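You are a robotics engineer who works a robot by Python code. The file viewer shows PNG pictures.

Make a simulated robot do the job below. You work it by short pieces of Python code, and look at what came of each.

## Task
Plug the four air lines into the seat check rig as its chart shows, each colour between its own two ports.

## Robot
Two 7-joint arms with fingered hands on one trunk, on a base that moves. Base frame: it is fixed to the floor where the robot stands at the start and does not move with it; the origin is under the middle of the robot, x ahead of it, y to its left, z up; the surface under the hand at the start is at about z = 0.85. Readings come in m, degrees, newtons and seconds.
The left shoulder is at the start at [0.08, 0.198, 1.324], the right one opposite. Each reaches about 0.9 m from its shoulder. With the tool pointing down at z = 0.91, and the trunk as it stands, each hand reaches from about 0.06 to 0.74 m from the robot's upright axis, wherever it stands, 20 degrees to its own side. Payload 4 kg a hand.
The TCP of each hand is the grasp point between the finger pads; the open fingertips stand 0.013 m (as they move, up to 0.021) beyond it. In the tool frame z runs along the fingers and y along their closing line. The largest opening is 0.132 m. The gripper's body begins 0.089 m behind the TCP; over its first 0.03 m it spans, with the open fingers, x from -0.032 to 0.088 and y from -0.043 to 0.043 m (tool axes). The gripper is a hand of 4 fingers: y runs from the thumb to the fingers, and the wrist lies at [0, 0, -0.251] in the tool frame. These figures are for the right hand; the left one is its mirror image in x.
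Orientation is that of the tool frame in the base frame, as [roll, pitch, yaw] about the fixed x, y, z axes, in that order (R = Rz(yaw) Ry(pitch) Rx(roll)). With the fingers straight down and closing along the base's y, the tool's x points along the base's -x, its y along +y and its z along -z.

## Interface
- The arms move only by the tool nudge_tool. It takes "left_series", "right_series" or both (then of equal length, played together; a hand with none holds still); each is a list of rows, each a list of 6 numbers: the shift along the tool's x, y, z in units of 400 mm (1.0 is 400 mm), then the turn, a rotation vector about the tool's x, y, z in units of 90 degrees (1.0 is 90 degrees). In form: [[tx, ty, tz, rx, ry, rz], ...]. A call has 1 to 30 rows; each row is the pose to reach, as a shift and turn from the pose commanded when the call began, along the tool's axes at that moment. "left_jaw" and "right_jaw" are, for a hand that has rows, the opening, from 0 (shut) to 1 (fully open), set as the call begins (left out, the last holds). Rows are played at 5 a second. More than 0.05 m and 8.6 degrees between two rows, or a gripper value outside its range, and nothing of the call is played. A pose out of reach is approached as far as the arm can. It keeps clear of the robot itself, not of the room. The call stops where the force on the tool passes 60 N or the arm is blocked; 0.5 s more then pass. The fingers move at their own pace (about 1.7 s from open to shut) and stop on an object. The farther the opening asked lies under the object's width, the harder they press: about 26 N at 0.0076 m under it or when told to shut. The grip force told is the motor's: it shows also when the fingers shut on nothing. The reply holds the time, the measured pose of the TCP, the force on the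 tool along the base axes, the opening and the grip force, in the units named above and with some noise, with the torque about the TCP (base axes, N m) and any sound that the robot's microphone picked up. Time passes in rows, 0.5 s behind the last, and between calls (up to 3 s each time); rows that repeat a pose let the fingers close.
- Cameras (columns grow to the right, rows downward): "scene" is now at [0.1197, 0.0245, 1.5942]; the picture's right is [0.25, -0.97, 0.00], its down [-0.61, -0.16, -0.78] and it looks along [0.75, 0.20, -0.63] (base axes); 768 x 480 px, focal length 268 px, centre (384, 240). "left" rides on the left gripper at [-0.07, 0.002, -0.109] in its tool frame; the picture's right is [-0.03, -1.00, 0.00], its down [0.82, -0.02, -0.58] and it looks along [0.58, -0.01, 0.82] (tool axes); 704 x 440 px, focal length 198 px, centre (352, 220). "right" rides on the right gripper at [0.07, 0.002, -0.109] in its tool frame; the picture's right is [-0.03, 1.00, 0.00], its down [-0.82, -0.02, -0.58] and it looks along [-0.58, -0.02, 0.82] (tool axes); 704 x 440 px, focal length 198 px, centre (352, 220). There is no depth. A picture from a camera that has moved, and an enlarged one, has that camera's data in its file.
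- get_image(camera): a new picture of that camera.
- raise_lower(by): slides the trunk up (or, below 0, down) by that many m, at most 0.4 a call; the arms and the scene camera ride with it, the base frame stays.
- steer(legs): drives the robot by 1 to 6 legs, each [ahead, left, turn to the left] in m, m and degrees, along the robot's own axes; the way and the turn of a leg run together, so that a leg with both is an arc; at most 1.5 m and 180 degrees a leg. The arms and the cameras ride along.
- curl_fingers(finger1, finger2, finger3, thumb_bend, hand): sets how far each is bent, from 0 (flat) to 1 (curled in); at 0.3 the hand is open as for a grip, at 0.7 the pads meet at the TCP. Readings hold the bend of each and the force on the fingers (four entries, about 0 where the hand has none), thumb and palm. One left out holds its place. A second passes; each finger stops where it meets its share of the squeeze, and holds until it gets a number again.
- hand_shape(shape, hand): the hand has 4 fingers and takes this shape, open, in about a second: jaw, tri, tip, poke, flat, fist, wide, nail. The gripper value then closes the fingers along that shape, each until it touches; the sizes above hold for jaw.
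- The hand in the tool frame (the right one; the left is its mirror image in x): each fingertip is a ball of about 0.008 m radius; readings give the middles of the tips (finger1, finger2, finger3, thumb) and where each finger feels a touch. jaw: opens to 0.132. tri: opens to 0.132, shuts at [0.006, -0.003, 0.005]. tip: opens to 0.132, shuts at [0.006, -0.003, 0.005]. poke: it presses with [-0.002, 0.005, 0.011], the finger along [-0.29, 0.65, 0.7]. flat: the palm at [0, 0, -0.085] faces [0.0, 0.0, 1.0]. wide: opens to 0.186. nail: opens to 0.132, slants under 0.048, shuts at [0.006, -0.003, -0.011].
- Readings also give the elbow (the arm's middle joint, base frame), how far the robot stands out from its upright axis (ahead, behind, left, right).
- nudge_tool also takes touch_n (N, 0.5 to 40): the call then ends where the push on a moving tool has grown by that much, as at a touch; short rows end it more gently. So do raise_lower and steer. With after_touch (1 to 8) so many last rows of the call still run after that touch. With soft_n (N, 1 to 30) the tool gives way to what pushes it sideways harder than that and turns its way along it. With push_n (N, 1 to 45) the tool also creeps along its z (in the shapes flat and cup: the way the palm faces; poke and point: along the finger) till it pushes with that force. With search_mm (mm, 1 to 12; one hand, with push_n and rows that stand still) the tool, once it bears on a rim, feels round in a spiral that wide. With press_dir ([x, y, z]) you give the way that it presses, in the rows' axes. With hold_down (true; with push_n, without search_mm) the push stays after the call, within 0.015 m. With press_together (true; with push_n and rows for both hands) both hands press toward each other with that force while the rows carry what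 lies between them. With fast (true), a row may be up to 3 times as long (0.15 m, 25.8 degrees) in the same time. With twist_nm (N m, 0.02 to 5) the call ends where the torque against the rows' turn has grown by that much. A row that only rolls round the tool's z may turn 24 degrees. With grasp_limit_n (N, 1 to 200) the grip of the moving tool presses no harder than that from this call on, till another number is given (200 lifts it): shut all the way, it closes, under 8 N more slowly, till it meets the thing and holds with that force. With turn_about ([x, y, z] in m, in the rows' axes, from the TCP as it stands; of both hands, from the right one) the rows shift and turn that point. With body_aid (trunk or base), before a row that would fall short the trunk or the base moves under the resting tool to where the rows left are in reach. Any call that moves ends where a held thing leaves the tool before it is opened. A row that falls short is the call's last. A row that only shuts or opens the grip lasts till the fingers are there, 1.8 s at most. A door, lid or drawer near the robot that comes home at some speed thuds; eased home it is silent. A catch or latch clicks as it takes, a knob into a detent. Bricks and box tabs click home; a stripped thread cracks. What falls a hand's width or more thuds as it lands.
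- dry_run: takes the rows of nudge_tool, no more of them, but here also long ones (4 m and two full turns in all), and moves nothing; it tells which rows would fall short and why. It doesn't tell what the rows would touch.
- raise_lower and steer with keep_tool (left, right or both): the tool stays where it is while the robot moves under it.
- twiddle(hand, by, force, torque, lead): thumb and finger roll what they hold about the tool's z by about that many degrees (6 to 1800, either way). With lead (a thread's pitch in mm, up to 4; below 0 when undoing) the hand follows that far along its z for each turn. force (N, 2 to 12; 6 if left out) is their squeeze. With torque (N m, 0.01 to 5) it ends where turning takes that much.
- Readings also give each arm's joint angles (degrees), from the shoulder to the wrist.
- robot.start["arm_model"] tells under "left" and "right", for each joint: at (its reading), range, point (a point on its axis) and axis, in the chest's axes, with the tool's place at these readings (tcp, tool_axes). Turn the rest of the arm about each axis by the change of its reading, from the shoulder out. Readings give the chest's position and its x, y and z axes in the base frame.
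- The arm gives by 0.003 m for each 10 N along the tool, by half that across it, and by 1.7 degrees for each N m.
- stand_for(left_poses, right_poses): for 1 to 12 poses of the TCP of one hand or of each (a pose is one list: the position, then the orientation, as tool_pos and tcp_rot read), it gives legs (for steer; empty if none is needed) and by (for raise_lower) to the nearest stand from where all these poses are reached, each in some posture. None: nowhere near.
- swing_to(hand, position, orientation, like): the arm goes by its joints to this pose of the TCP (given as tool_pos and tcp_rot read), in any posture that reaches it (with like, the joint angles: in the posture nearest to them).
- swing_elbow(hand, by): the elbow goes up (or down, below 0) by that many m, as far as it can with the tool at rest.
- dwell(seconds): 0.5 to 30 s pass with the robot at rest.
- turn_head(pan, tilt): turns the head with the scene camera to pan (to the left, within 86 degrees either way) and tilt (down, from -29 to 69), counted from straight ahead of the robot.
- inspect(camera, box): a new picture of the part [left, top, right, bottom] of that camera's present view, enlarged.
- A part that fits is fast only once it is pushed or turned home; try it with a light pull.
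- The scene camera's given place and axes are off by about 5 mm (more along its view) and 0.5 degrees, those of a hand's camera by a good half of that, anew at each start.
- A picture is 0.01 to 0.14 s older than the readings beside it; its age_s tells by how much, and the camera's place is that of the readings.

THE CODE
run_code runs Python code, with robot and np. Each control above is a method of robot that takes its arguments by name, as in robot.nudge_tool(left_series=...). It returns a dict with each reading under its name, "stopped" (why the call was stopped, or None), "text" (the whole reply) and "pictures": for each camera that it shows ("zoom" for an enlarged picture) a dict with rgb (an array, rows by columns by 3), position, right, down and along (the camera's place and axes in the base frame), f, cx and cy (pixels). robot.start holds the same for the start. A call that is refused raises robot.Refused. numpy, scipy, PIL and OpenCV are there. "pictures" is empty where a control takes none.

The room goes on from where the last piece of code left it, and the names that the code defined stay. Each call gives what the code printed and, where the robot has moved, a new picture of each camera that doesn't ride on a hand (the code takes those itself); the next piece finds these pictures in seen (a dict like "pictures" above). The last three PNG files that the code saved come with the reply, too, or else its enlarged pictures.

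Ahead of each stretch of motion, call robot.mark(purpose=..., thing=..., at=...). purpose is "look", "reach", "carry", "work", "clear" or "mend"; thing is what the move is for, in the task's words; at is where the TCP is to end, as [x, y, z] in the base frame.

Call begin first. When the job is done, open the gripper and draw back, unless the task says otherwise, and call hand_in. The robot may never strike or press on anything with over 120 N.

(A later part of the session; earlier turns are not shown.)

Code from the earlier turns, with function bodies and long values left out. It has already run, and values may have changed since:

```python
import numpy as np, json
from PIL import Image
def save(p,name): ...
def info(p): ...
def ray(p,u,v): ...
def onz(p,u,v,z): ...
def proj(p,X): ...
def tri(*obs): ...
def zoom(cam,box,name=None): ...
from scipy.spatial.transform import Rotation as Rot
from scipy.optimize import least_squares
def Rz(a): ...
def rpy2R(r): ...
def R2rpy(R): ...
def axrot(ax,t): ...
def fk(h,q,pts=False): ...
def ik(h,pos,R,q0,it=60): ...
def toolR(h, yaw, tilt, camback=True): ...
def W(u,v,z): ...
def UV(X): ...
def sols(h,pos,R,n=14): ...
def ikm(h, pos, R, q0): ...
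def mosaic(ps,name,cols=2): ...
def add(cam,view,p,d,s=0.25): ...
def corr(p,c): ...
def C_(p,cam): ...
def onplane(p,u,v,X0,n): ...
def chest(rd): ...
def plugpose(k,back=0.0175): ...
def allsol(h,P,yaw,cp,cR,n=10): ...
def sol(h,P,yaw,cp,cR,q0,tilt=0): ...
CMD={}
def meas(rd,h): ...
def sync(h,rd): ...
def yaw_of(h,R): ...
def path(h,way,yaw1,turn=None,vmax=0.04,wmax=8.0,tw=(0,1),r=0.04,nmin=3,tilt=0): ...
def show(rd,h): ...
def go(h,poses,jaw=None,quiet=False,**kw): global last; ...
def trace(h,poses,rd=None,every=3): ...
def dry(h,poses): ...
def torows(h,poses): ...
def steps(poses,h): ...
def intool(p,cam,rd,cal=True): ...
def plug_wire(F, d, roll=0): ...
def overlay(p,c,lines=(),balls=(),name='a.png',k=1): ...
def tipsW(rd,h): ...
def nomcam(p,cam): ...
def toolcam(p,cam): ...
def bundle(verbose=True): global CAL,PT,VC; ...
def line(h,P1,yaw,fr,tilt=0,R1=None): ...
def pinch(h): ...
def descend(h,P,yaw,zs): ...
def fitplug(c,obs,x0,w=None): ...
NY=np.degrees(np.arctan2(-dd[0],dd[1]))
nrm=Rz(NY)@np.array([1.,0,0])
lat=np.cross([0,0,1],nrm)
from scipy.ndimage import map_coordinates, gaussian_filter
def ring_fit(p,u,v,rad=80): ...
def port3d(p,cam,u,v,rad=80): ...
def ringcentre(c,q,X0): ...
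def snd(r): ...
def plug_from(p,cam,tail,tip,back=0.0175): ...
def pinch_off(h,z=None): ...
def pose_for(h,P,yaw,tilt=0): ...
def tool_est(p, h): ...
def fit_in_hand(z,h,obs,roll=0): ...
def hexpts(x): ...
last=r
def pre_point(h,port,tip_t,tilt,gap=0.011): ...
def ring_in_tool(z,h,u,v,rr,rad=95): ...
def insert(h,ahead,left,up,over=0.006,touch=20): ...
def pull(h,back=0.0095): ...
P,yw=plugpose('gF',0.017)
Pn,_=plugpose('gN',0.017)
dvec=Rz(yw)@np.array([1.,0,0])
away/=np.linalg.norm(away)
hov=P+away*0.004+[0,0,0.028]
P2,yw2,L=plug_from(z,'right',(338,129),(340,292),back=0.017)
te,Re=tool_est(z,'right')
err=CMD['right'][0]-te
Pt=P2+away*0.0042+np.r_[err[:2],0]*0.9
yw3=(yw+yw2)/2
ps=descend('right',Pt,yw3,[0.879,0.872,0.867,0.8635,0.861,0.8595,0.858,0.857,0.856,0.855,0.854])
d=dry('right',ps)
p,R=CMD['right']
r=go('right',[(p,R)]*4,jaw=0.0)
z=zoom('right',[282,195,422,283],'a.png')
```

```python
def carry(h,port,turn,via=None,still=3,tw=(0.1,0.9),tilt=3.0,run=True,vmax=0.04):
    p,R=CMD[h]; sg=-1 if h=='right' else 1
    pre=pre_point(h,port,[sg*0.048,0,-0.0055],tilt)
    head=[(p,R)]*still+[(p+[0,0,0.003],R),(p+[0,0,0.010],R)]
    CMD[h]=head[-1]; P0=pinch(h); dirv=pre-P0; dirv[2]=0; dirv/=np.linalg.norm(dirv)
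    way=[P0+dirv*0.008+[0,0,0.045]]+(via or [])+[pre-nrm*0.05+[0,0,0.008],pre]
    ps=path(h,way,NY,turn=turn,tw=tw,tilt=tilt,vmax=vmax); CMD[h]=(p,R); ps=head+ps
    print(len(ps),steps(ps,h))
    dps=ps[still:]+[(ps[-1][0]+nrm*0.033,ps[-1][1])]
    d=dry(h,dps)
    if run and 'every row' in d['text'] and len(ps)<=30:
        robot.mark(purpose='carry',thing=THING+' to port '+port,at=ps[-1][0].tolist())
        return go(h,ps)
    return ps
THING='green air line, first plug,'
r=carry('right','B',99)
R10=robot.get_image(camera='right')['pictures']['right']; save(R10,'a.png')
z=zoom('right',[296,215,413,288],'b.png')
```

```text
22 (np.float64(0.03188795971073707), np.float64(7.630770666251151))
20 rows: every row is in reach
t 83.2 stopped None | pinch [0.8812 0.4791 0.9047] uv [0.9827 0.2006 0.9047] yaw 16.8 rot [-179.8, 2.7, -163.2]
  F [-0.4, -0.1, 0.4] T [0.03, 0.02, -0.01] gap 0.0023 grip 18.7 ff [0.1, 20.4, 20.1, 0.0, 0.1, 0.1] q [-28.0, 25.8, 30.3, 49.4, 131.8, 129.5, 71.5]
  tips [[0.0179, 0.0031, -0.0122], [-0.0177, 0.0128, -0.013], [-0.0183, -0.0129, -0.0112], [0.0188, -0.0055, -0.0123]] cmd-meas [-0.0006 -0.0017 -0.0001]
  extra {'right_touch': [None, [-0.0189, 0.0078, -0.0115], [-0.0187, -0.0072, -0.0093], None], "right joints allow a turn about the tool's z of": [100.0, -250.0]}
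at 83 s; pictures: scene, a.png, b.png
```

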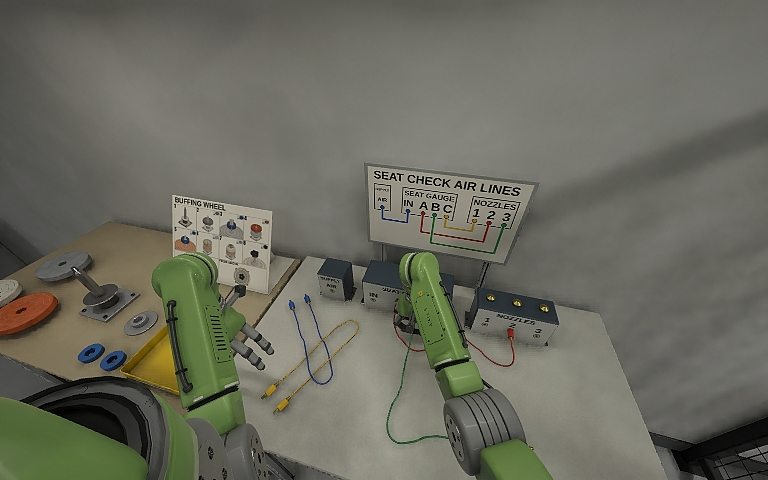

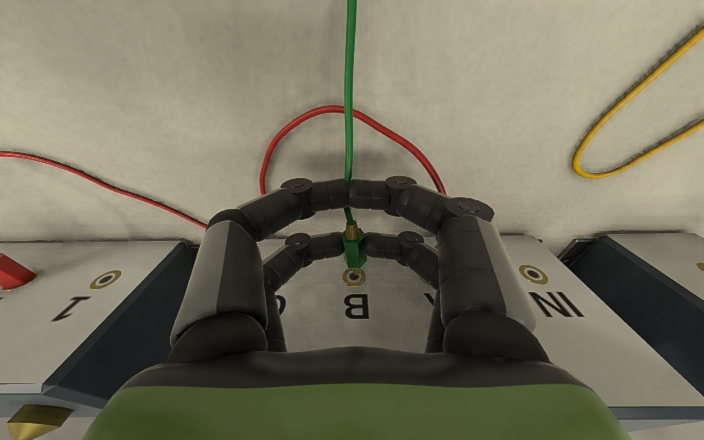

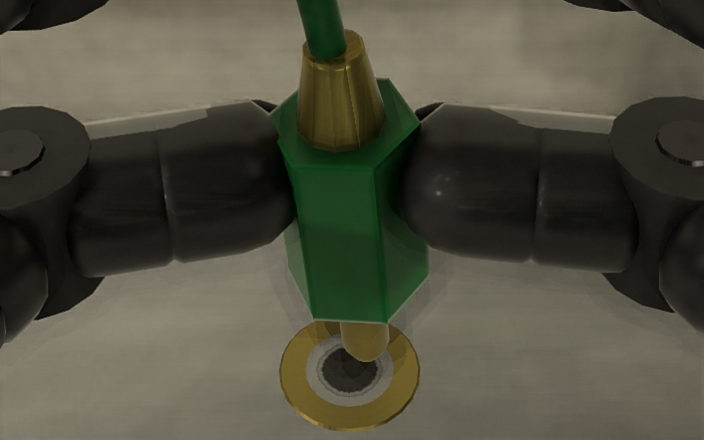

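```python
def showcrop(z,box,name='a.png',k=3):
    im=Image.fromarray(np.asarray(z['rgb']).astype(np.uint8)).crop(box); a=np.asarray(im).astype(float); a=255*(np.clip(a/180,0,1))**0.7
    Image.fromarray(a.astype(np.uint8)).resize((im.width*k,im.height*k),Image.BICUBIC).save(name)
def check(z,h,x,name='a.png'):
    ct=toolcam(z,h); H=hexpts(x); o=['L','TL','TR','R','BR','BL','L']
    L=[[H['f'+k] for k in o],[H['r'+k] for k in o]]+[[H['f'+k],H['r'+k]] for k in o[:4]]+[[H['tail'],H['tip']]]
    zz=dict(z); a=np.asarray(z['rgb']).astype(float); zz['rgb']=255*(np.clip(a/200,0,1))**0.75
    im=overlay(zz,ct,L,[],None,3); im.crop((230*3,0,480*3,440*3)).save(name)
def align(z,h,obs,uv,roll=0):
    x=fit_in_hand(z,h,obs,roll); Xs,Xz,uv,(n_t,l_t,u_t)=ring_in_tool(z,h,*uv,0.00925)
    dpl=Rot.from_rotvec(x[3:]).as_matrix()[:,0]; print('plug axis vs port: left %.1f up %.1f deg'%(np.degrees(dpl@l_t),np.degrees(dpl@u_t)))
    for X in (Xs,Xz):
        dlt=X-hexpts(x)['tip']; print('port - tip: ahead %.4f left %.4f up %.4f'%(dlt@n_t,dlt@l_t,dlt@u_t))
    check(z,h,x); return x,Xs,Xz,uv
xin,Xs,Xz,uv=align(z,'right',{'rR':(270,115),'rTR':(294,165),'rTL':(375,169),'rL':(421,122),'rBL':(388,78),'fR':(288,265),'fTR':(314,320),'fTL':(388,322),'fL':(429,273)},(349,370))
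```

```text
face [-0.0365  0.0005 -0.0081] dir [-0.9982  0.0505  0.0325] nose down 1.9 axis at pinch [-0.018  -0.0005 -0.0087] tip [-0.0505  0.0012 -0.0077] rms 1.40
ring px [347.4488 372.9944] n 48 by size [-0.0649 -0.0013 -0.0003] by height [-0.0596 -0.0012 -0.0046] radius by height 0.00888
plug axis vs port: left 3.1 up 1.3 deg
port - tip: ahead 0.0149 left -0.0024 up -0.0065
port - tip: ahead 0.0093 left -0.0024 up -0.0026
at 83 s; pictures: a.png
```

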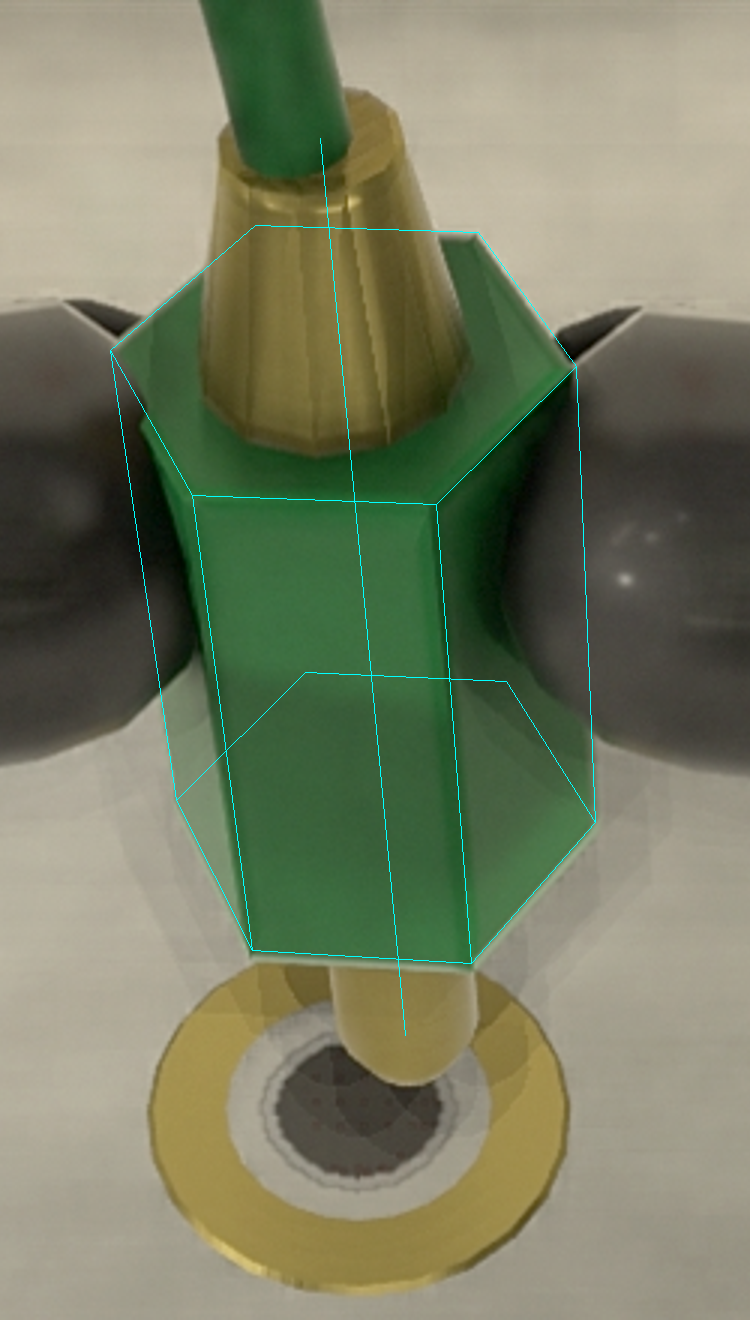

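```python
def ring_in_tool(z,h,u,v,rr=0.00925,rad=95):
    im=gaussian_filter(np.asarray(z['rgb']).astype(float),(0.8,0.8,0)); y=((im[...,0]+im[...,1])/2-im[...,2])/(im.sum(2)/3+10)
    q=[]
    for a in np.radians(np.linspace(-25,205,70)):
        t=np.arange(40,rad,0.25); X=u+t*np.cos(a); Y=v+t*np.sin(a); ok=Y<y.shape[0]-1
        yv=map_coordinates(y,[Y,X],order=1,mode='nearest'); g=np.gradient(gaussian_filter(yv,3)); j=np.argmin(g)
        if ok[min(len(t)-1,j+12)]: q.append((X[j],Y[j]))
    ct=toolcam(z,h); te,Re=tool_est(z,h); n_t,l_t,u_t=Re.T@nrm,Re.T@lat,Re.T@np.array([0,0,1.])
    o,dv=ray(ct,u,v); X0=o+dv*0.16
    X=np.array([onplane(ct,a,b,X0,n_t) for a,b in q]); yy=np.c_[(X-X0)@l_t,(X-X0)@u_t]
    s=least_squares(lambda s:np.hypot(yy[:,0]-s[0],yy[:,1]-s[1])-s[2],[0,0,0.009],loss='cauchy',f_scale=0.0001,x_scale=0.001).x; r0=s[2]
    Xc=X0+l_t*s[0]+u_t*s[1]; uv=proj(ct,Xc); Xs=o+(Xc-o)*rr/r0
    dv=(Xc-o)/np.linalg.norm(Xc-o); Xz=o+dv*((0.8997-te[2])-u_t@o)/(u_t@dv)
    print('ring px',uv,'by size',Xs,'by height',Xz,'radius by height %.5f'%(r0*np.linalg.norm(Xz-o)/np.linalg.norm(Xc-o)),'world',te+Re@Xz)
    return Xs,Xz,uv,(n_t,l_t,u_t)
xin,Xs,Xz,uv=align(z,'right',{'rR':(267.5,116),'rTR':(294,165),'rTL':(375.5,168.5),'rL':(421,122),'rBL':(389,78),'fR':(288,266),'fTR':(314,319),'fTL':(387.5,322),'fL':(429,273)},(349.5,369.5))
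print(PT['B'])
```

```text
face [-0.0363  0.0005 -0.0083] dir [-0.9982  0.0508  0.0333] nose down 1.9 axis at pinch [-0.018  -0.0005 -0.0089] tip [-0.0503  0.0012 -0.0078] rms 0.78
ring px [348.9758 369.3359] by size [-0.0587 -0.001  -0.0047] by height [-0.0588 -0.001  -0.0046] radius by height 0.00926 world [0.9225 0.4906 0.8997]
plug axis vs port: left 3.1 up 1.2 deg
port - tip: ahead 0.0085 left -0.0021 up -0.0026
port - tip: ahead 0.0087 left -0.0021 up -0.0027
[0.9201 0.4892 0.8997]
at 83 s; pictures: a.png
```

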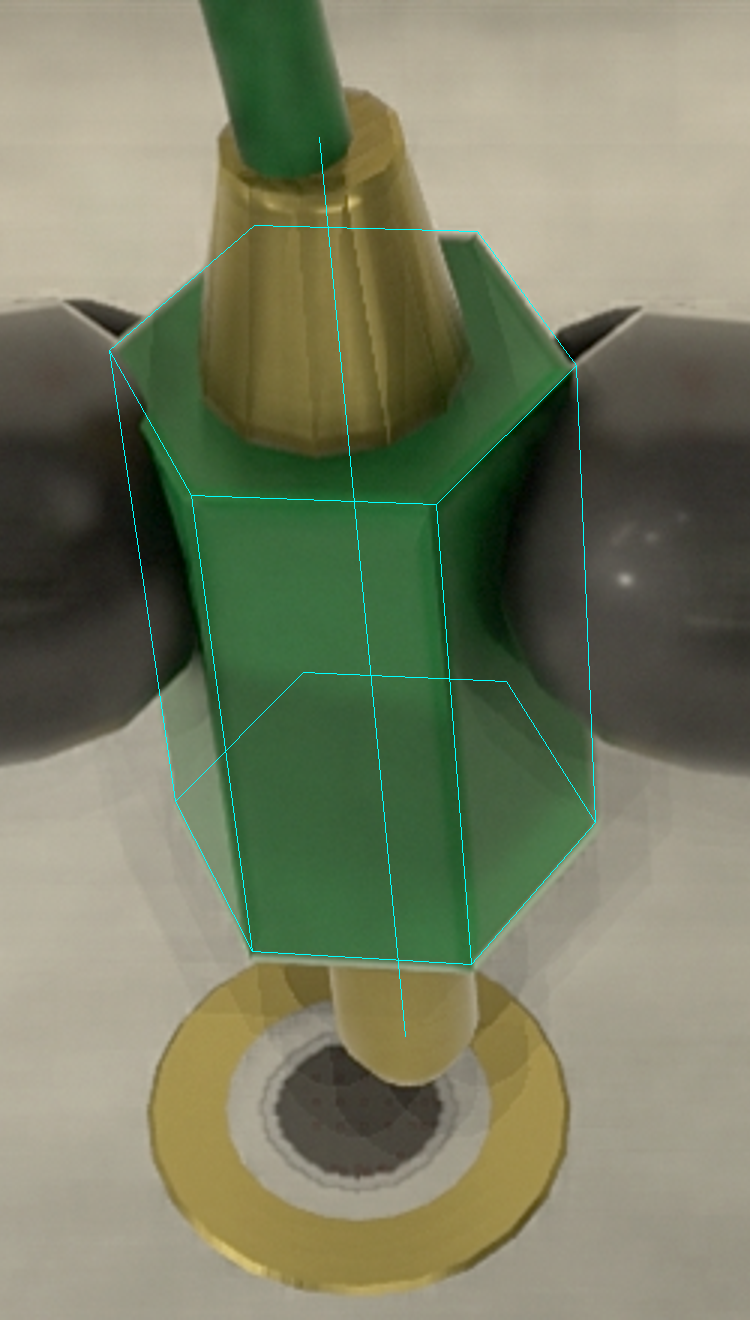

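```python
def insert(h,ahead,left,up,dyaw=0,dtilt=0,tip=None,over=0.006,touch=20):
    p,R=CMD[h]; p0=meas(last,h)[0]; side=lat*left+np.array([0,0,up]); tot=ahead+0.014+over
    tip=np.array(tip if tip is not None else [0,0,0.]); T0=p+R@tip
    fw=list(ahead*np.array([0.15,0.4,0.7,1.0]))+list(np.linspace(ahead,tot,int(np.ceil((tot-ahead)/0.002))+1)[1:]); ps=[]
    for i,f in enumerate(fw):
        g=min(1,(i+1)/2.0); Rn=Rz(dyaw*g)@axrot(lat,-np.radians(dtilt*g))@R
        ps.append((T0+side*g+nrm*f-Rn@tip,Rn))
    r=go(h,ps,touch_n=touch)
    pm,Rm=meas(r,h)
    print('advance %.4f of %.4f'%((pm-p0)@nrm,ahead+0.014),'F along %.1f'%(np.array(r[h+'_ft_force'])@nrm),snd(r))
    return r
robot.mark(purpose='work',thing='press the green plug home in SEAT GAUGE port B',at=(meas(last,'right')[0]+nrm*0.0226).tolist())
r=insert('right',0.0086,-0.0021,-0.0026,dyaw=-2.5,tip=hexpts(xin)['tip'])
z6=zoom('right',[296,215,413,288],'a.png')
if snd(r) and not r['stopped']:
    robot.mark(purpose='work',thing='light pull on the green plug in port B',at=(meas(last,'right')[0]-nrm*0.001).tolist())
    r=pull('right'); z6b=zoom('right',[296,215,413,288],'b.png')
```

```text
t 86.3 stopped stopped in row 12 (right hand): the force on the tool changed by as much as was asked; the commanded pose now lies on the row's line, as far along as the tool got | pinch [0.8912 0.4835 0.8969] uv [0.9936 0.2019 0.8969] yaw 14.1 rot [-179.8, 2.8, -165.9]
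  F [-6.3, -2.3, 0.5] T [0.03, -0.05, 0.03] gap 0.0007 grip 22.6 ff [0.1, 21.4, 20.2, 0.0, 0.0, 0.0] q [-27.6, 30.2, 25.8, 47.0, 134.2, 125.6, 76.2]
  tips [[0.0182, 0.0016, -0.0111], [-0.0183, 0.0134, -0.0109], [-0.0179, -0.0123, -0.0112], [0.0189, -0.0073, -0.0115]] cmd-meas [0. 0. 0.]
  extra {'right_touch': [None, [-0.0187, 0.0076, -0.0058], [-0.0173, -0.007, -0.0057], None], "right joints allow a turn about the tool's z of": [100.0, -260.0], 'stopped in row 12 (right hand)': "the force on the tool changed by as much as was asked; the commanded pose now lies on the row's line, as far along as the tool got"}
advance 0.0107 of 0.0226 F along -6.7 []
at 86 s; pictures: scene, a.png
```

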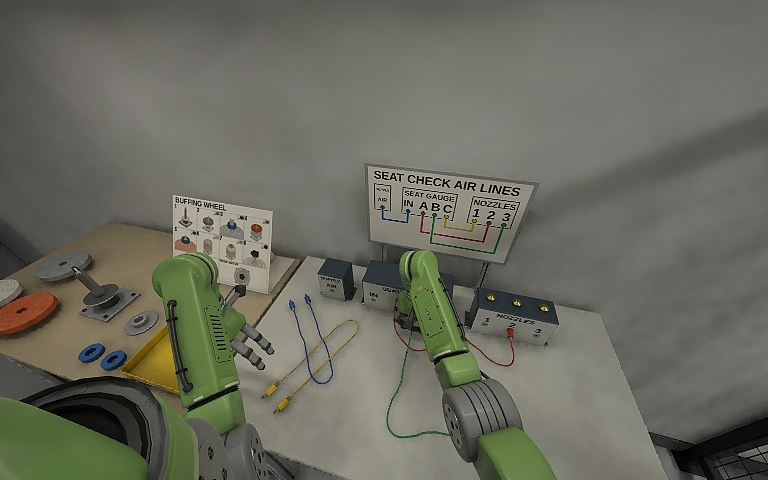

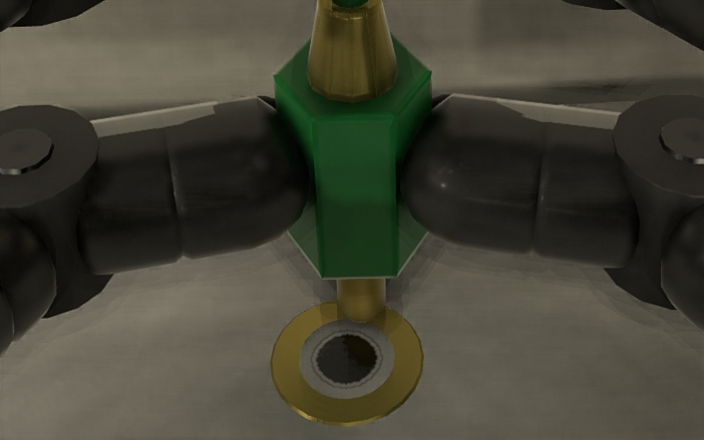

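```python
print(last['text'])
xin,Xs,Xz,uv=align(z6,'right',{'rR':(275,75),'rTR':(312,118),'rTL':(393,116),'rL':(432,71),'fR':(288,230),'fTR':(322,278),'fTL':(397,277),'fL':(431,229)},(347,358))
print(tool_est(z,'right')[0],tool_est(z6,'right')[0])
```

```text
t: 86.3
left_tool_pos: [0.5325, 0.7737, 0.9868]
left_tcp_rot: [-179.9, 0.0, -162.6]
left_ft_force: [-0.2, 0.0, -0.2]
left_torque: [0.01, -0.02, 0.01]
left_finger_gap: 0.132
left_grasp_force: 0.0
left_shape: jaw
left_bend: [0.3, 0.3, 0.3, 0.3]
left_finger forces: [0.0, 0.0, 0.1, 0.1, 0.0, 0.1]
left_fingertips: [[-0.0181, 0.0744, 0.0043], [0.0184, 0.074, 0.0052], [0.0177, -0.0747, 0.0044], [-0.0169, -0.0742, 0.0052]]
left_joint angles: [42.8, -34.4, 96.2, 56.4, 104.7, 165.0, 151.9]
left_elbow: [0.3927, 0.5254, 1.126]
right_tool_pos: [0.8743, 0.4787, 0.885]
right_tcp_rot: [-179.8, 2.8, -165.9]
right_ft_force: [-6.3, -2.3, 0.5]
right_torque: [0.03, -0.05, 0.03]
right_finger_gap: 0.0007
right_grasp_force: 22.6
right_shape: nail
right_bend: [0.77, 0.72, 0.73, 0.85]
right_finger forces: [0.1, 21.4, 20.2, 0.0, 0.0, 0.0]
right_fingertips: [[0.0182, 0.0016, -0.0111], [-0.0183, 0.0134, -0.0109], [-0.0179, -0.0123, -0.0112], [0.0189, -0.0073, -0.0115]]
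right_touch: [-, [-0.0187, 0.0076, -0.0058], [-0.0173, -0.007, -0.0057], -]
right_joint angles: [-27.6, 30.2, 25.8, 47.0, 134.2, 125.6, 76.2]
right_elbow: [0.6484, 0.2601, 1.1025]
right joints allow a turn about the tool's z of: [100.0, -260.0]
trunk travel left (down, up): [-0.721, 0.119]
robot x, y, heading: [0.3391, 0.2535, 17.5]
stands out: [0.619, 0.275, 0.524, 0.288]
chest position: [0.3388, 0.2537, 1.3121]
chest axes: [[0.9542, 0.299, -0.0008], [-0.299, 0.9542, -0.0012], [0.0004, 0.0014, 1.0]]
head pan, tilt: [14.8, 38.8]
stopped in row 12 (right hand): the force on the tool changed by as much as was asked; the commanded pose now lies on the row's line, as far along as the tool got
face [-0.0321  0.0007 -0.0058] dir [-0.9995  0.0158  0.0264] nose down 1.5 axis at pinch [-0.018   0.0005 -0.0061] tip [-0.0461  0.001  -0.0054] rms 0.62
ring px [346.1976 358.8932] by size [-0.0469 -0.0012 -0.0127] by height [-0.0464 -0.0012 -0.0131] radius by height 0.00921 world [0.9208 0.4881 0.8997]
plug axis vs port: left -1.6 up 1.1 deg
port - tip: ahead 0.0004 left -0.0021 up 0.0073
port - tip: ahead -0.0001 left -0.0021 up 0.0077
[0.8663 0.4745 0.8918] [0.8762 0.478  0.8845]
at 86 s; pictures: a.png
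```

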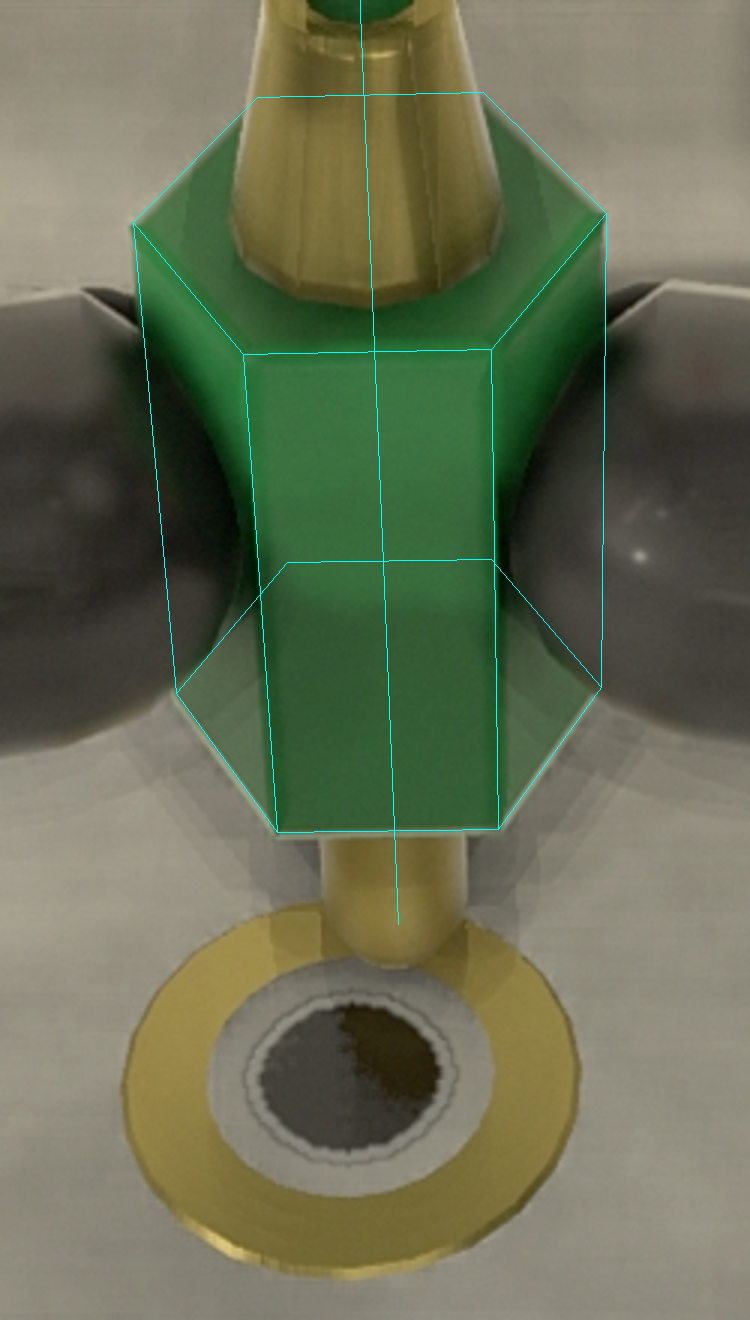

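```python
def shift(h,offs,dyaw=0,tip=(0,0,0),**kw):
    p,R=CMD[h]; tip=np.array(tip,float); T0=p+R@tip; ps=[]
    for i,(a,l,u) in enumerate(offs):
        Rn=Rz(dyaw*(i+1)/len(offs))@R; ps.append((T0+nrm*a+lat*l+[0,0,u]-Rn@tip,Rn))
    return go(h,ps,**kw)
robot.mark(purpose='mend',thing='line the green plug up with port B again',at=(CMD['right'][0]-nrm*0.004+[0,0,0.007]).tolist())
r=shift('right',[(-0.003,0,0.0003),(-0.0045,-0.0005,0.003),(-0.0045,-0.001,0.0065)],dyaw=1.4,tip=hexpts(xin)['tip'])
print(r['chest position'],r['trunk travel left (down, up)'])
z=zoom('right',[296,215,413,288],'a.png')
```

```text
t 88.1 stopped None | pinch [0.8887 0.4808 0.9037] uv [0.9904 0.2    0.9037] yaw 15.6 rot [-179.7, 2.5, -164.4]
  F [0.1, 0.1, -0.5] T [0.02, -0.01, 0.0] gap 0.0002 grip 25.7 ff [0.1, 25.4, 24.2, 0.1, 0.0, 0.1] q [-27.5, 28.4, 28.3, 48.0, 132.5, 128.3, 73.1]
  tips [[0.0182, 0.0016, -0.0111], [-0.0183, 0.0134, -0.0109], [-0.0179, -0.0123, -0.0112], [0.0177, -0.0063, -0.0114]] cmd-meas [-0.0013 -0.0001 -0.0004]
  extra {'right_touch': [None, [-0.0198, 0.0072, -0.0057], [-0.0195, -0.0061, -0.0059], None], "right joints allow a turn about the tool's z of": [100.0, -250.0]}
[0.3403, 0.2535, 1.3122] [-0.721, 0.119]
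at 88 s; pictures: scene, a.png
```

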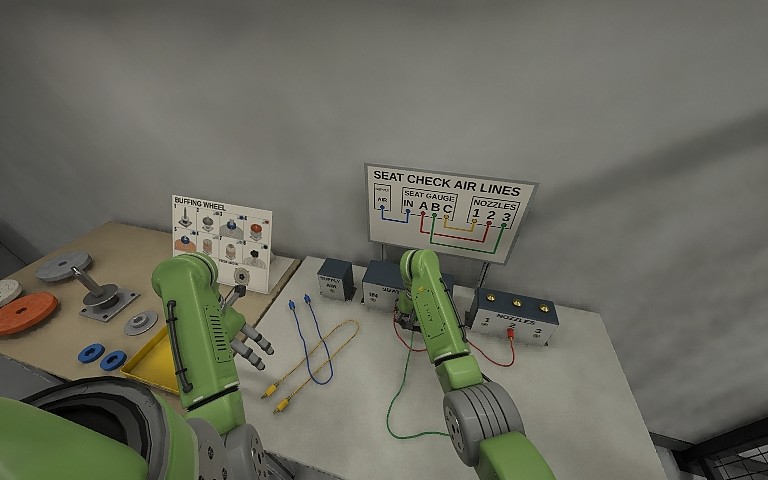

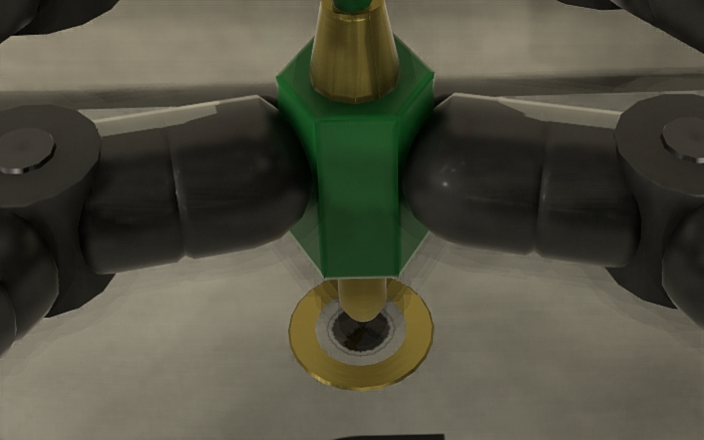

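```python
xin,Xs,Xz,uv=align(z,'right',{'rR':(276.5,77),'rTR':(314,120),'rTL':(395,118),'rL':(434.5,73),'fR':(290,230),'fTR':(324.5,278),'fTL':(399,277),'fL':(433,229)},(361,331))
```

```text
face [-0.0323  0.001  -0.0056] dir [-0.9992  0.0174  0.0367] nose down 2.1 axis at pinch [-0.018   0.0007 -0.0061] tip [-0.0463  0.0012 -0.0051] rms 0.66
ring px [360.3407 328.6398] by size [-0.0501  0.0006 -0.0052] by height [-0.0497  0.0006 -0.0056] radius by height 0.00921 world [0.9201 0.4896 0.8997]
plug axis vs port: left 0.0 up 0.6 deg
port - tip: ahead 0.0039 left -0.0007 up 0.0003
port - tip: ahead 0.0034 left -0.0007 up 0.0007
at 88 s; pictures: a.png
```

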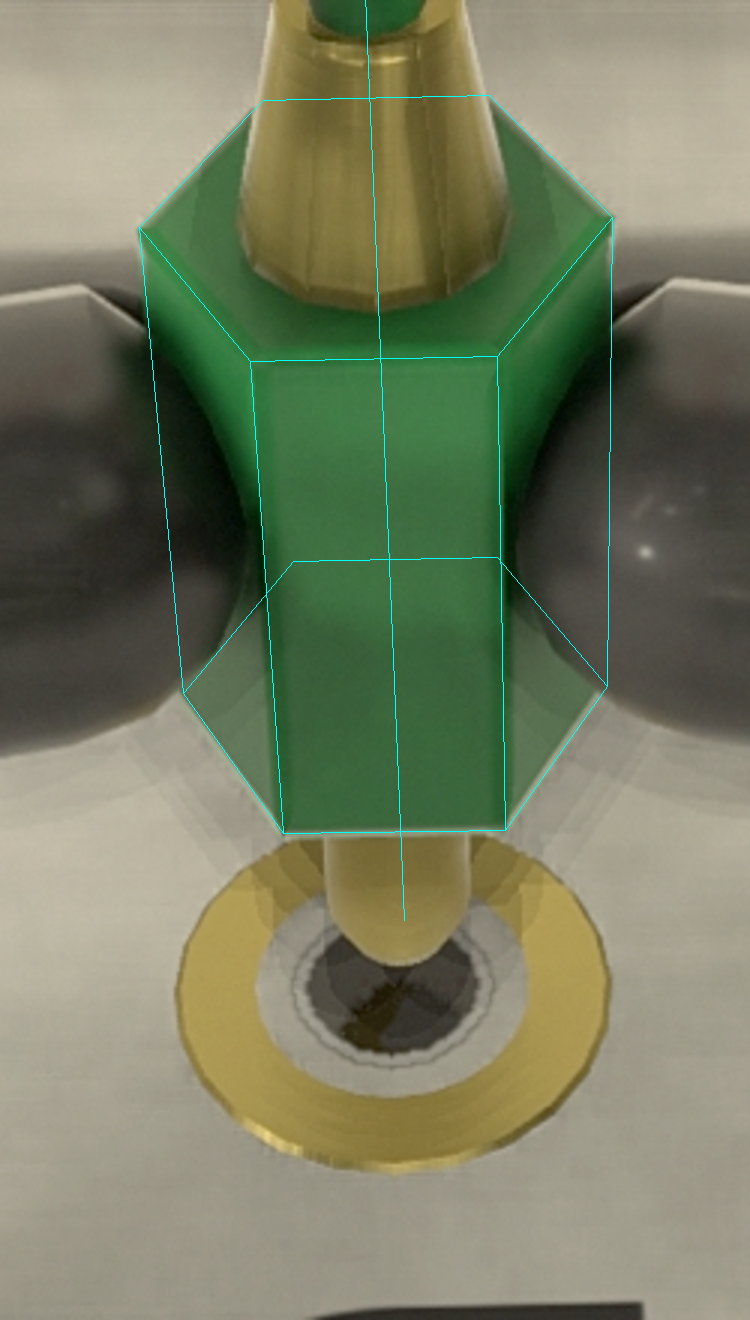

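```python
def where(h,zp=None):
    a=meas(last,h)[0]
    return a if zp is None else (a+tool_est(zp,h)[0])/2
BOX={'right':[296,215,413,288],'left':[296,215,413,288]}
def enter(h,zp,ahead,left,up,dyaw=0,tip=(0,0,0)):
    p0=where(h,zp); p,R=CMD[h]; tip=np.array(tip,float); T0=p+R@tip; side=lat*left+np.array([0,0,up])
    n=max(2,int(np.ceil(ahead/0.0025))); fw=list(np.linspace(0,ahead,n+1)[1:])+[ahead+f for f in (0.0015,0.003,0.0045,0.006)]; ps=[]
    for i,f in enumerate(fw):
        g=min(1,(i+1)/max(1,n-1)); Rn=Rz(dyaw*g)@R; ps.append((T0+side*g+nrm*f-Rn@tip,Rn))
    r=go(h,ps,touch_n=4); zz=zoom(h,BOX[h]); dlt=where(h,zz)-p0
    depth=dlt@nrm-ahead; print('depth %.4f  moved left %.4f up %.4f'%(depth,dlt@lat,dlt[2]),'F along %.1f'%(np.array(r[h+'_ft_force'])@nrm))
    return depth,zz
def home(h,depth,over=0.007,touch=20):
    p,R=CMD[h]; p0=meas(last,h)[0]; tot=0.014-depth+over
    r=go(h,[(p+nrm*f,R) for f in np.linspace(0,tot,int(np.ceil(tot/0.002))+1)[1:]],touch_n=touch)
    print('advance %.4f of %.4f'%((meas(r,h)[0]-p0)@nrm,0.014-depth),'F along %.1f'%(np.array(r[h+'_ft_force'])@nrm),snd(r)); return r
def plug_in(h,port,colour,zp,ahead,left,up,dyaw=0,tip=(0,0,0)):
    global z6,z6b,zen
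    robot.mark(purpose='work',thing='press the %s plug home in port %s'%(colour,port),at=(meas(last,h)[0]+nrm*(ahead+0.014)).tolist())
    depth,zen=enter(h,zp,ahead,left,up,dyaw,tip); save(zen,'a.png')
    if depth<0.0028: print('NOT IN'); return False
    r=home(h,depth); z6=zoom(h,BOX[h],'b.png')
    if not snd(r): print('NO SNAP'); return False
    F=-np.array(r[h+'_ft_force'])@nrm
    robot.mark(purpose='work',thing='light pull on the %s plug in port %s'%(colour,port),at=(meas(last,h)[0]-nrm*0.001).tolist())
    r=pull(h,back=0.0037+0.00036*F); z6b=zoom(h,BOX[h],'c.png'); return True
ok=plug_in('right','B','green',z,0.0037,-0.0007,0.0005)
```

```text
t 90.0 stopped stopped in row 6 (right hand): the force on the tool changed by as much as was asked; the commanded pose now lies on the row's line, as far along as the tool got | pinch [0.8967 0.4816 0.9047] uv [0.9983 0.1984 0.9047] yaw 15.6 rot [-179.7, 2.5, -164.4]
  F [-1.9, -0.4, -1.0] T [0.03, 0.03, 0.03] gap 0.0001 grip 25.8 ff [0.0, 26.0, 24.7, 0.0, 0.1, 0.0] q [-27.1, 30.6, 26.7, 46.5, 133.4, 127.0, 73.4]
  tips [[0.0178, 0.002, -0.0115], [-0.0183, 0.0134, -0.0109], [-0.0179, -0.0123, -0.0112], [0.0177, -0.0063, -0.0114]] cmd-meas [0. 0. 0.]
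  extra {'right_touch': [None, [-0.0189, 0.0085, -0.0056], [-0.0186, -0.0061, -0.006], None], "right joints allow a turn about the tool's z of": [100.0, -250.0], 'stopped in row 6 (right hand)': "the force on the tool changed by as much as was asked; the commanded pose now lies on the row's line, as far along as the tool got"}
depth 0.0045  moved left -0.0012 up 0.0007 F along -1.9
t 92.2 stopped None | pinch [0.9059 0.4856 0.9038] uv [1.0083 0.1995 0.9038] yaw 15.6 rot [-179.7, 2.5, -164.4]
  F [-15.6, -5.4, 2.6] T [0.05, -0.14, -0.01] gap 0.0001 grip 26.0 ff [0.1, 26.1, 26.1, 0.0, 0.1, 0.0] q [-26.5, 34.8, 23.4, 43.7, 135.3, 124.0, 74.8]
  tips [[0.0175, 0.0009, -0.0119], [-0.0183, 0.0134, -0.0109], [-0.0179, -0.0123, -0.0112], [0.0177, -0.0063, -0.0114]] cmd-meas [0.0066 0.0007 0.0009]
  extra {'right_touch': [None, [-0.018, 0.0083, -0.0057], [-0.0175, -0.0061, -0.0072], None], "right joints allow a turn about the tool's z of": [100.0, -250.0], 'heard': 'snap'}
advance 0.0100 of 0.0095 F along -16.5 ['heard: snap']
t 93.2 stopped None | pinch [0.9055 0.4855 0.9043] uv [1.0079 0.1995 0.9043] yaw 15.7 rot [-179.7, 2.7, -164.3]
  F [5.3, 2.8, -0.9] T [-0.03, 0.07, 0.08] gap 0.0003 grip 25.9 ff [0.0, 27.3, 24.8, 0.0, 0.0, 0.0] q [-26.7, 32.6, 25.3, 45.3, 134.2, 125.6, 73.9]
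  tips [[0.0175, 0.0009, -0.0119], [-0.0181, 0.0142, -0.0109], [-0.0179, -0.0123, -0.0112], [0.0177, -0.0063, -0.0114]] cmd-meas [-0.0025 -0.0015  0.0005]
  extra {'left_mean force': [-0.14, -0.37, 0.09], 'right_mean force': [4.54, 2.94, -0.89], 'right_touch': [None, [-0.019, 0.0077, -0.0061], [-0.019, -0.0061, -0.0059], None], "right joints allow a turn about the tool's z of": [100.0, -250.0]}
moved -0.0002 F along 5.2 []
at 93 s; pictures: scene, a.png, b.png, c.png
```

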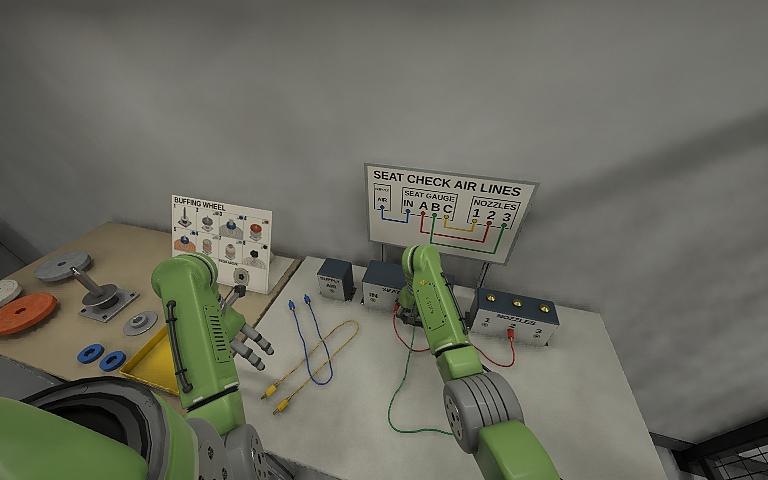

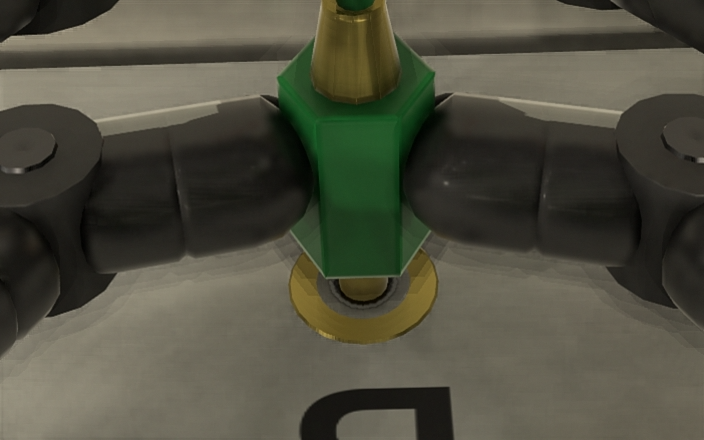

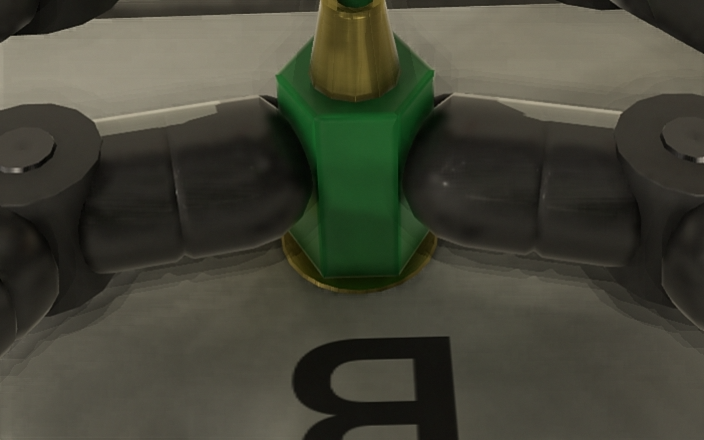

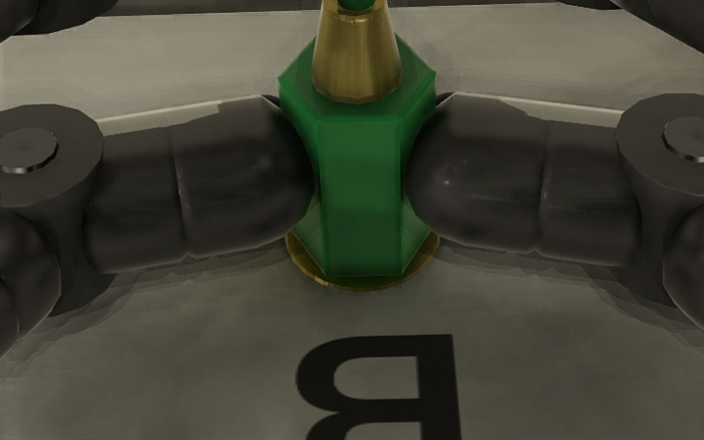

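```python
zs=zoom('scene',[380,385,560,480],'a.png')
c=C_(zs,'scene'); print([proj(c,PT[k]) for k in ('gNb','gNt')])
```

```text
[array([577.972 , 326.1441]), array([679.2189, 372.7458])]
at 93 s; pictures: a.png
```

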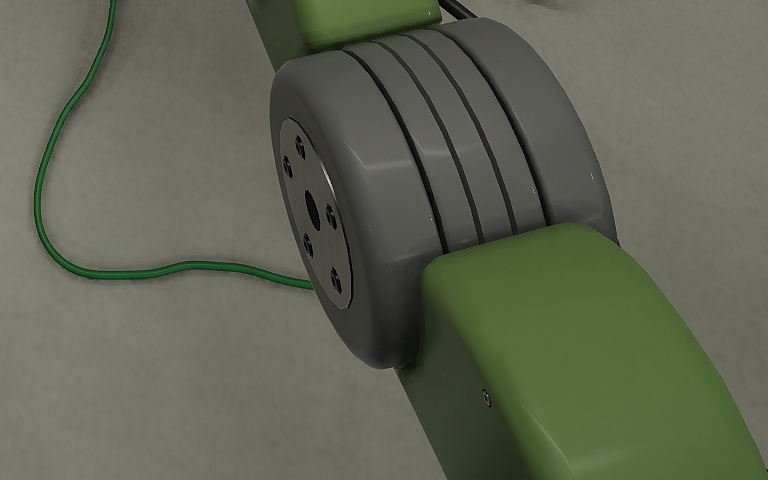

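```python
print(UV(onz(c,310,288,0.852)))
def release_and_go(h,port,colour,P,yw,turn,thing,hh=0.03,via=None,tw=(0.15,0.92),gap=0.027):
    p,R=CMD[h]
    robot.mark(purpose='clear',thing='%s plug in port %s'%(colour,port),at=(p-nrm*0.015+[0,0,0.045]).tolist())
    r=go(h,[(p+nrm*0.001,R)],jaw=gap,quiet=True); print('gap',r[h+'_finger_gap'],r[h+'_ft_force'],r[h+'_finger forces'])
    hov=P+[0,0,hh]
    ps=path(h,[pinch(h)-nrm*0.012+[0,0,0.05]]+(via or [])+[hov+[0,0,0.035],hov],yw,turn=turn,tw=tw)
    print(steps(ps,h)); d=dry(h,ps)
    if 'every row' in d['text'] and r[h+'_finger_gap']>0.022:
        robot.mark(purpose='reach',thing=thing,at=pose_for(h,P,yw)[0].tolist())
        return go(h,ps)
P,yw=plugpose('gN',0.017)
r=release_and_go('right','B','green',P,yw,-99,'green air line, second plug',hh=0.04)
R11=robot.get_image(camera='right')['pictures']['right']; save(R11,'a.png')
z=zoom('right',[252,140,462,271],'b.png')
```

```text
[0.7397 0.0647 0.852 ]
gap 0.0151 [-0.4, -0.3, -0.3] [0.0, 0.0, 0.0, 0.0, 0.0, 0.0]
(np.float64(0.036576635591604637), np.float64(7.869205060160844))
17 rows: every row is in reach
at 94 s; pictures: scene, a.png, b.png
```

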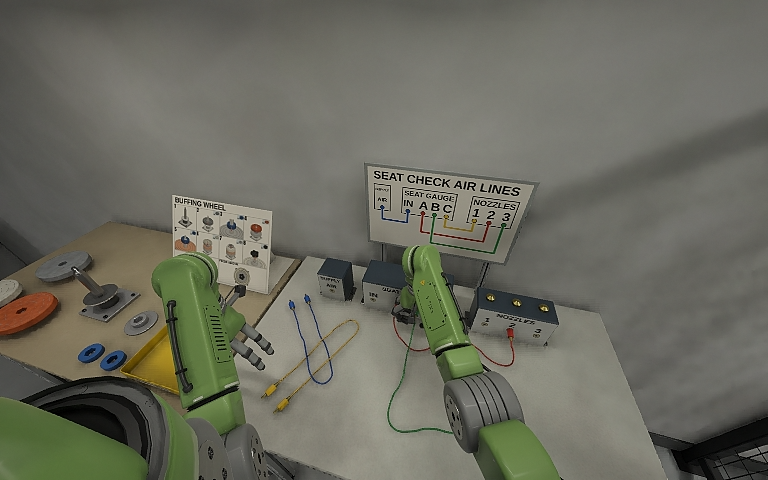

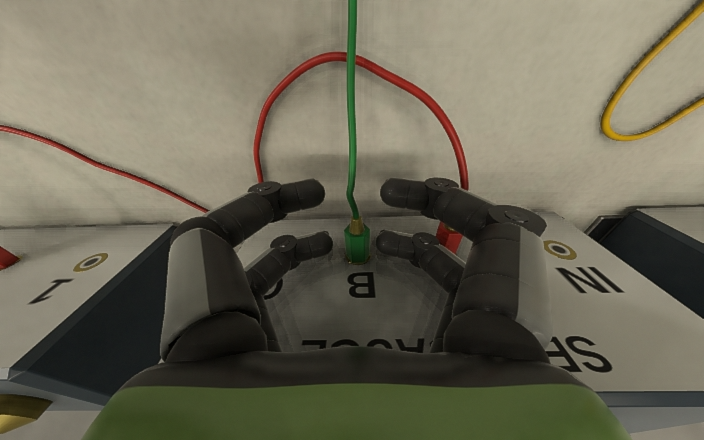

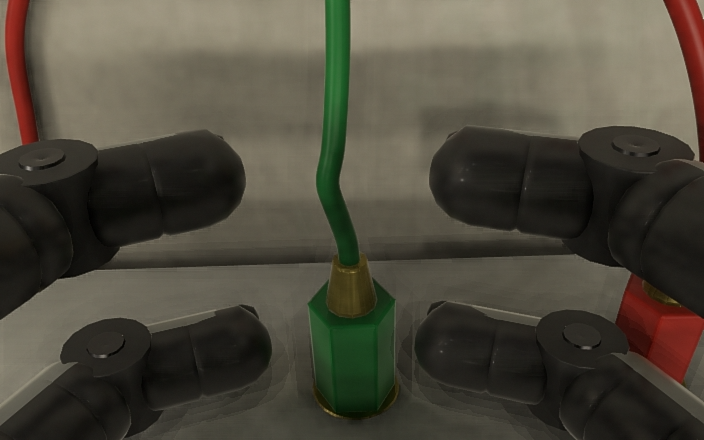

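```python
def leave_to(h,P,yw,turn,thing,hh=0.03,via=None,tw=(0.15,0.92),run=True):
    hov=P+[0,0,hh]
    ps=path(h,[pinch(h)-nrm*0.012+[0,0,0.05]]+(via or [])+[hov+[0,0,0.035],hov],yw,turn=turn,tw=tw)
    print(steps(ps,h)); d=dry(h,ps)
    if run and 'every row' in d['text']:
        robot.mark(purpose='reach',thing=thing,at=pose_for(h,P,yw)[0].tolist())
        return go(h,ps)
    return ps
def release(h,port,colour,gap=0.027):
    p,R=CMD[h]
    robot.mark(purpose='clear',thing='%s plug in port %s'%(colour,port),at=(p-nrm*0.015+[0,0,0.045]).tolist())
    r=go(h,[(p+nrm*0.001,R)]*2,jaw=gap,quiet=True); print('gap',r[h+'_finger_gap'],r[h+'_ft_force'],r[h+'_finger forces']); return r
r=leave_to('right',P,yw,-99,'green air line, second plug',hh=0.04)
R11=robot.get_image(camera='right')['pictures']['right']; save(R11,'a.png')
z=zoom('right',[252,140,462,271],'b.png')
```

```text
(np.float64(0.036576635591604637), np.float64(7.869205060160844))
17 rows: every row is in reach
t 98.0 stopped None | pinch [0.7475 0.1354 0.8963] uv [ 0.7545 -0.0891  0.8963] yaw -81.5 rot [179.9, -0.1, 98.5]
  F [0.1, 0.4, 0.1] T [0.03, -0.01, -0.03] gap 0.0281 grip 0.0 ff [0.0, 0.0, 0.0, 0.0, 0.1, 0.1] q [4.0, -36.8, 56.1, 97.6, 110.2, 159.5, 115.0]
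  tips [[0.0177, 0.023, -0.0111], [-0.0182, 0.0216, -0.01], [-0.0171, -0.0219, -0.0109], [0.0178, -0.0216, -0.0107]] cmd-meas [-0.0006  0.0017  0.0009]
  extra {"right joints allow a turn about the tool's z of": [60.0, -310.0]}
at 98 s; pictures: scene, a.png, b.png
```

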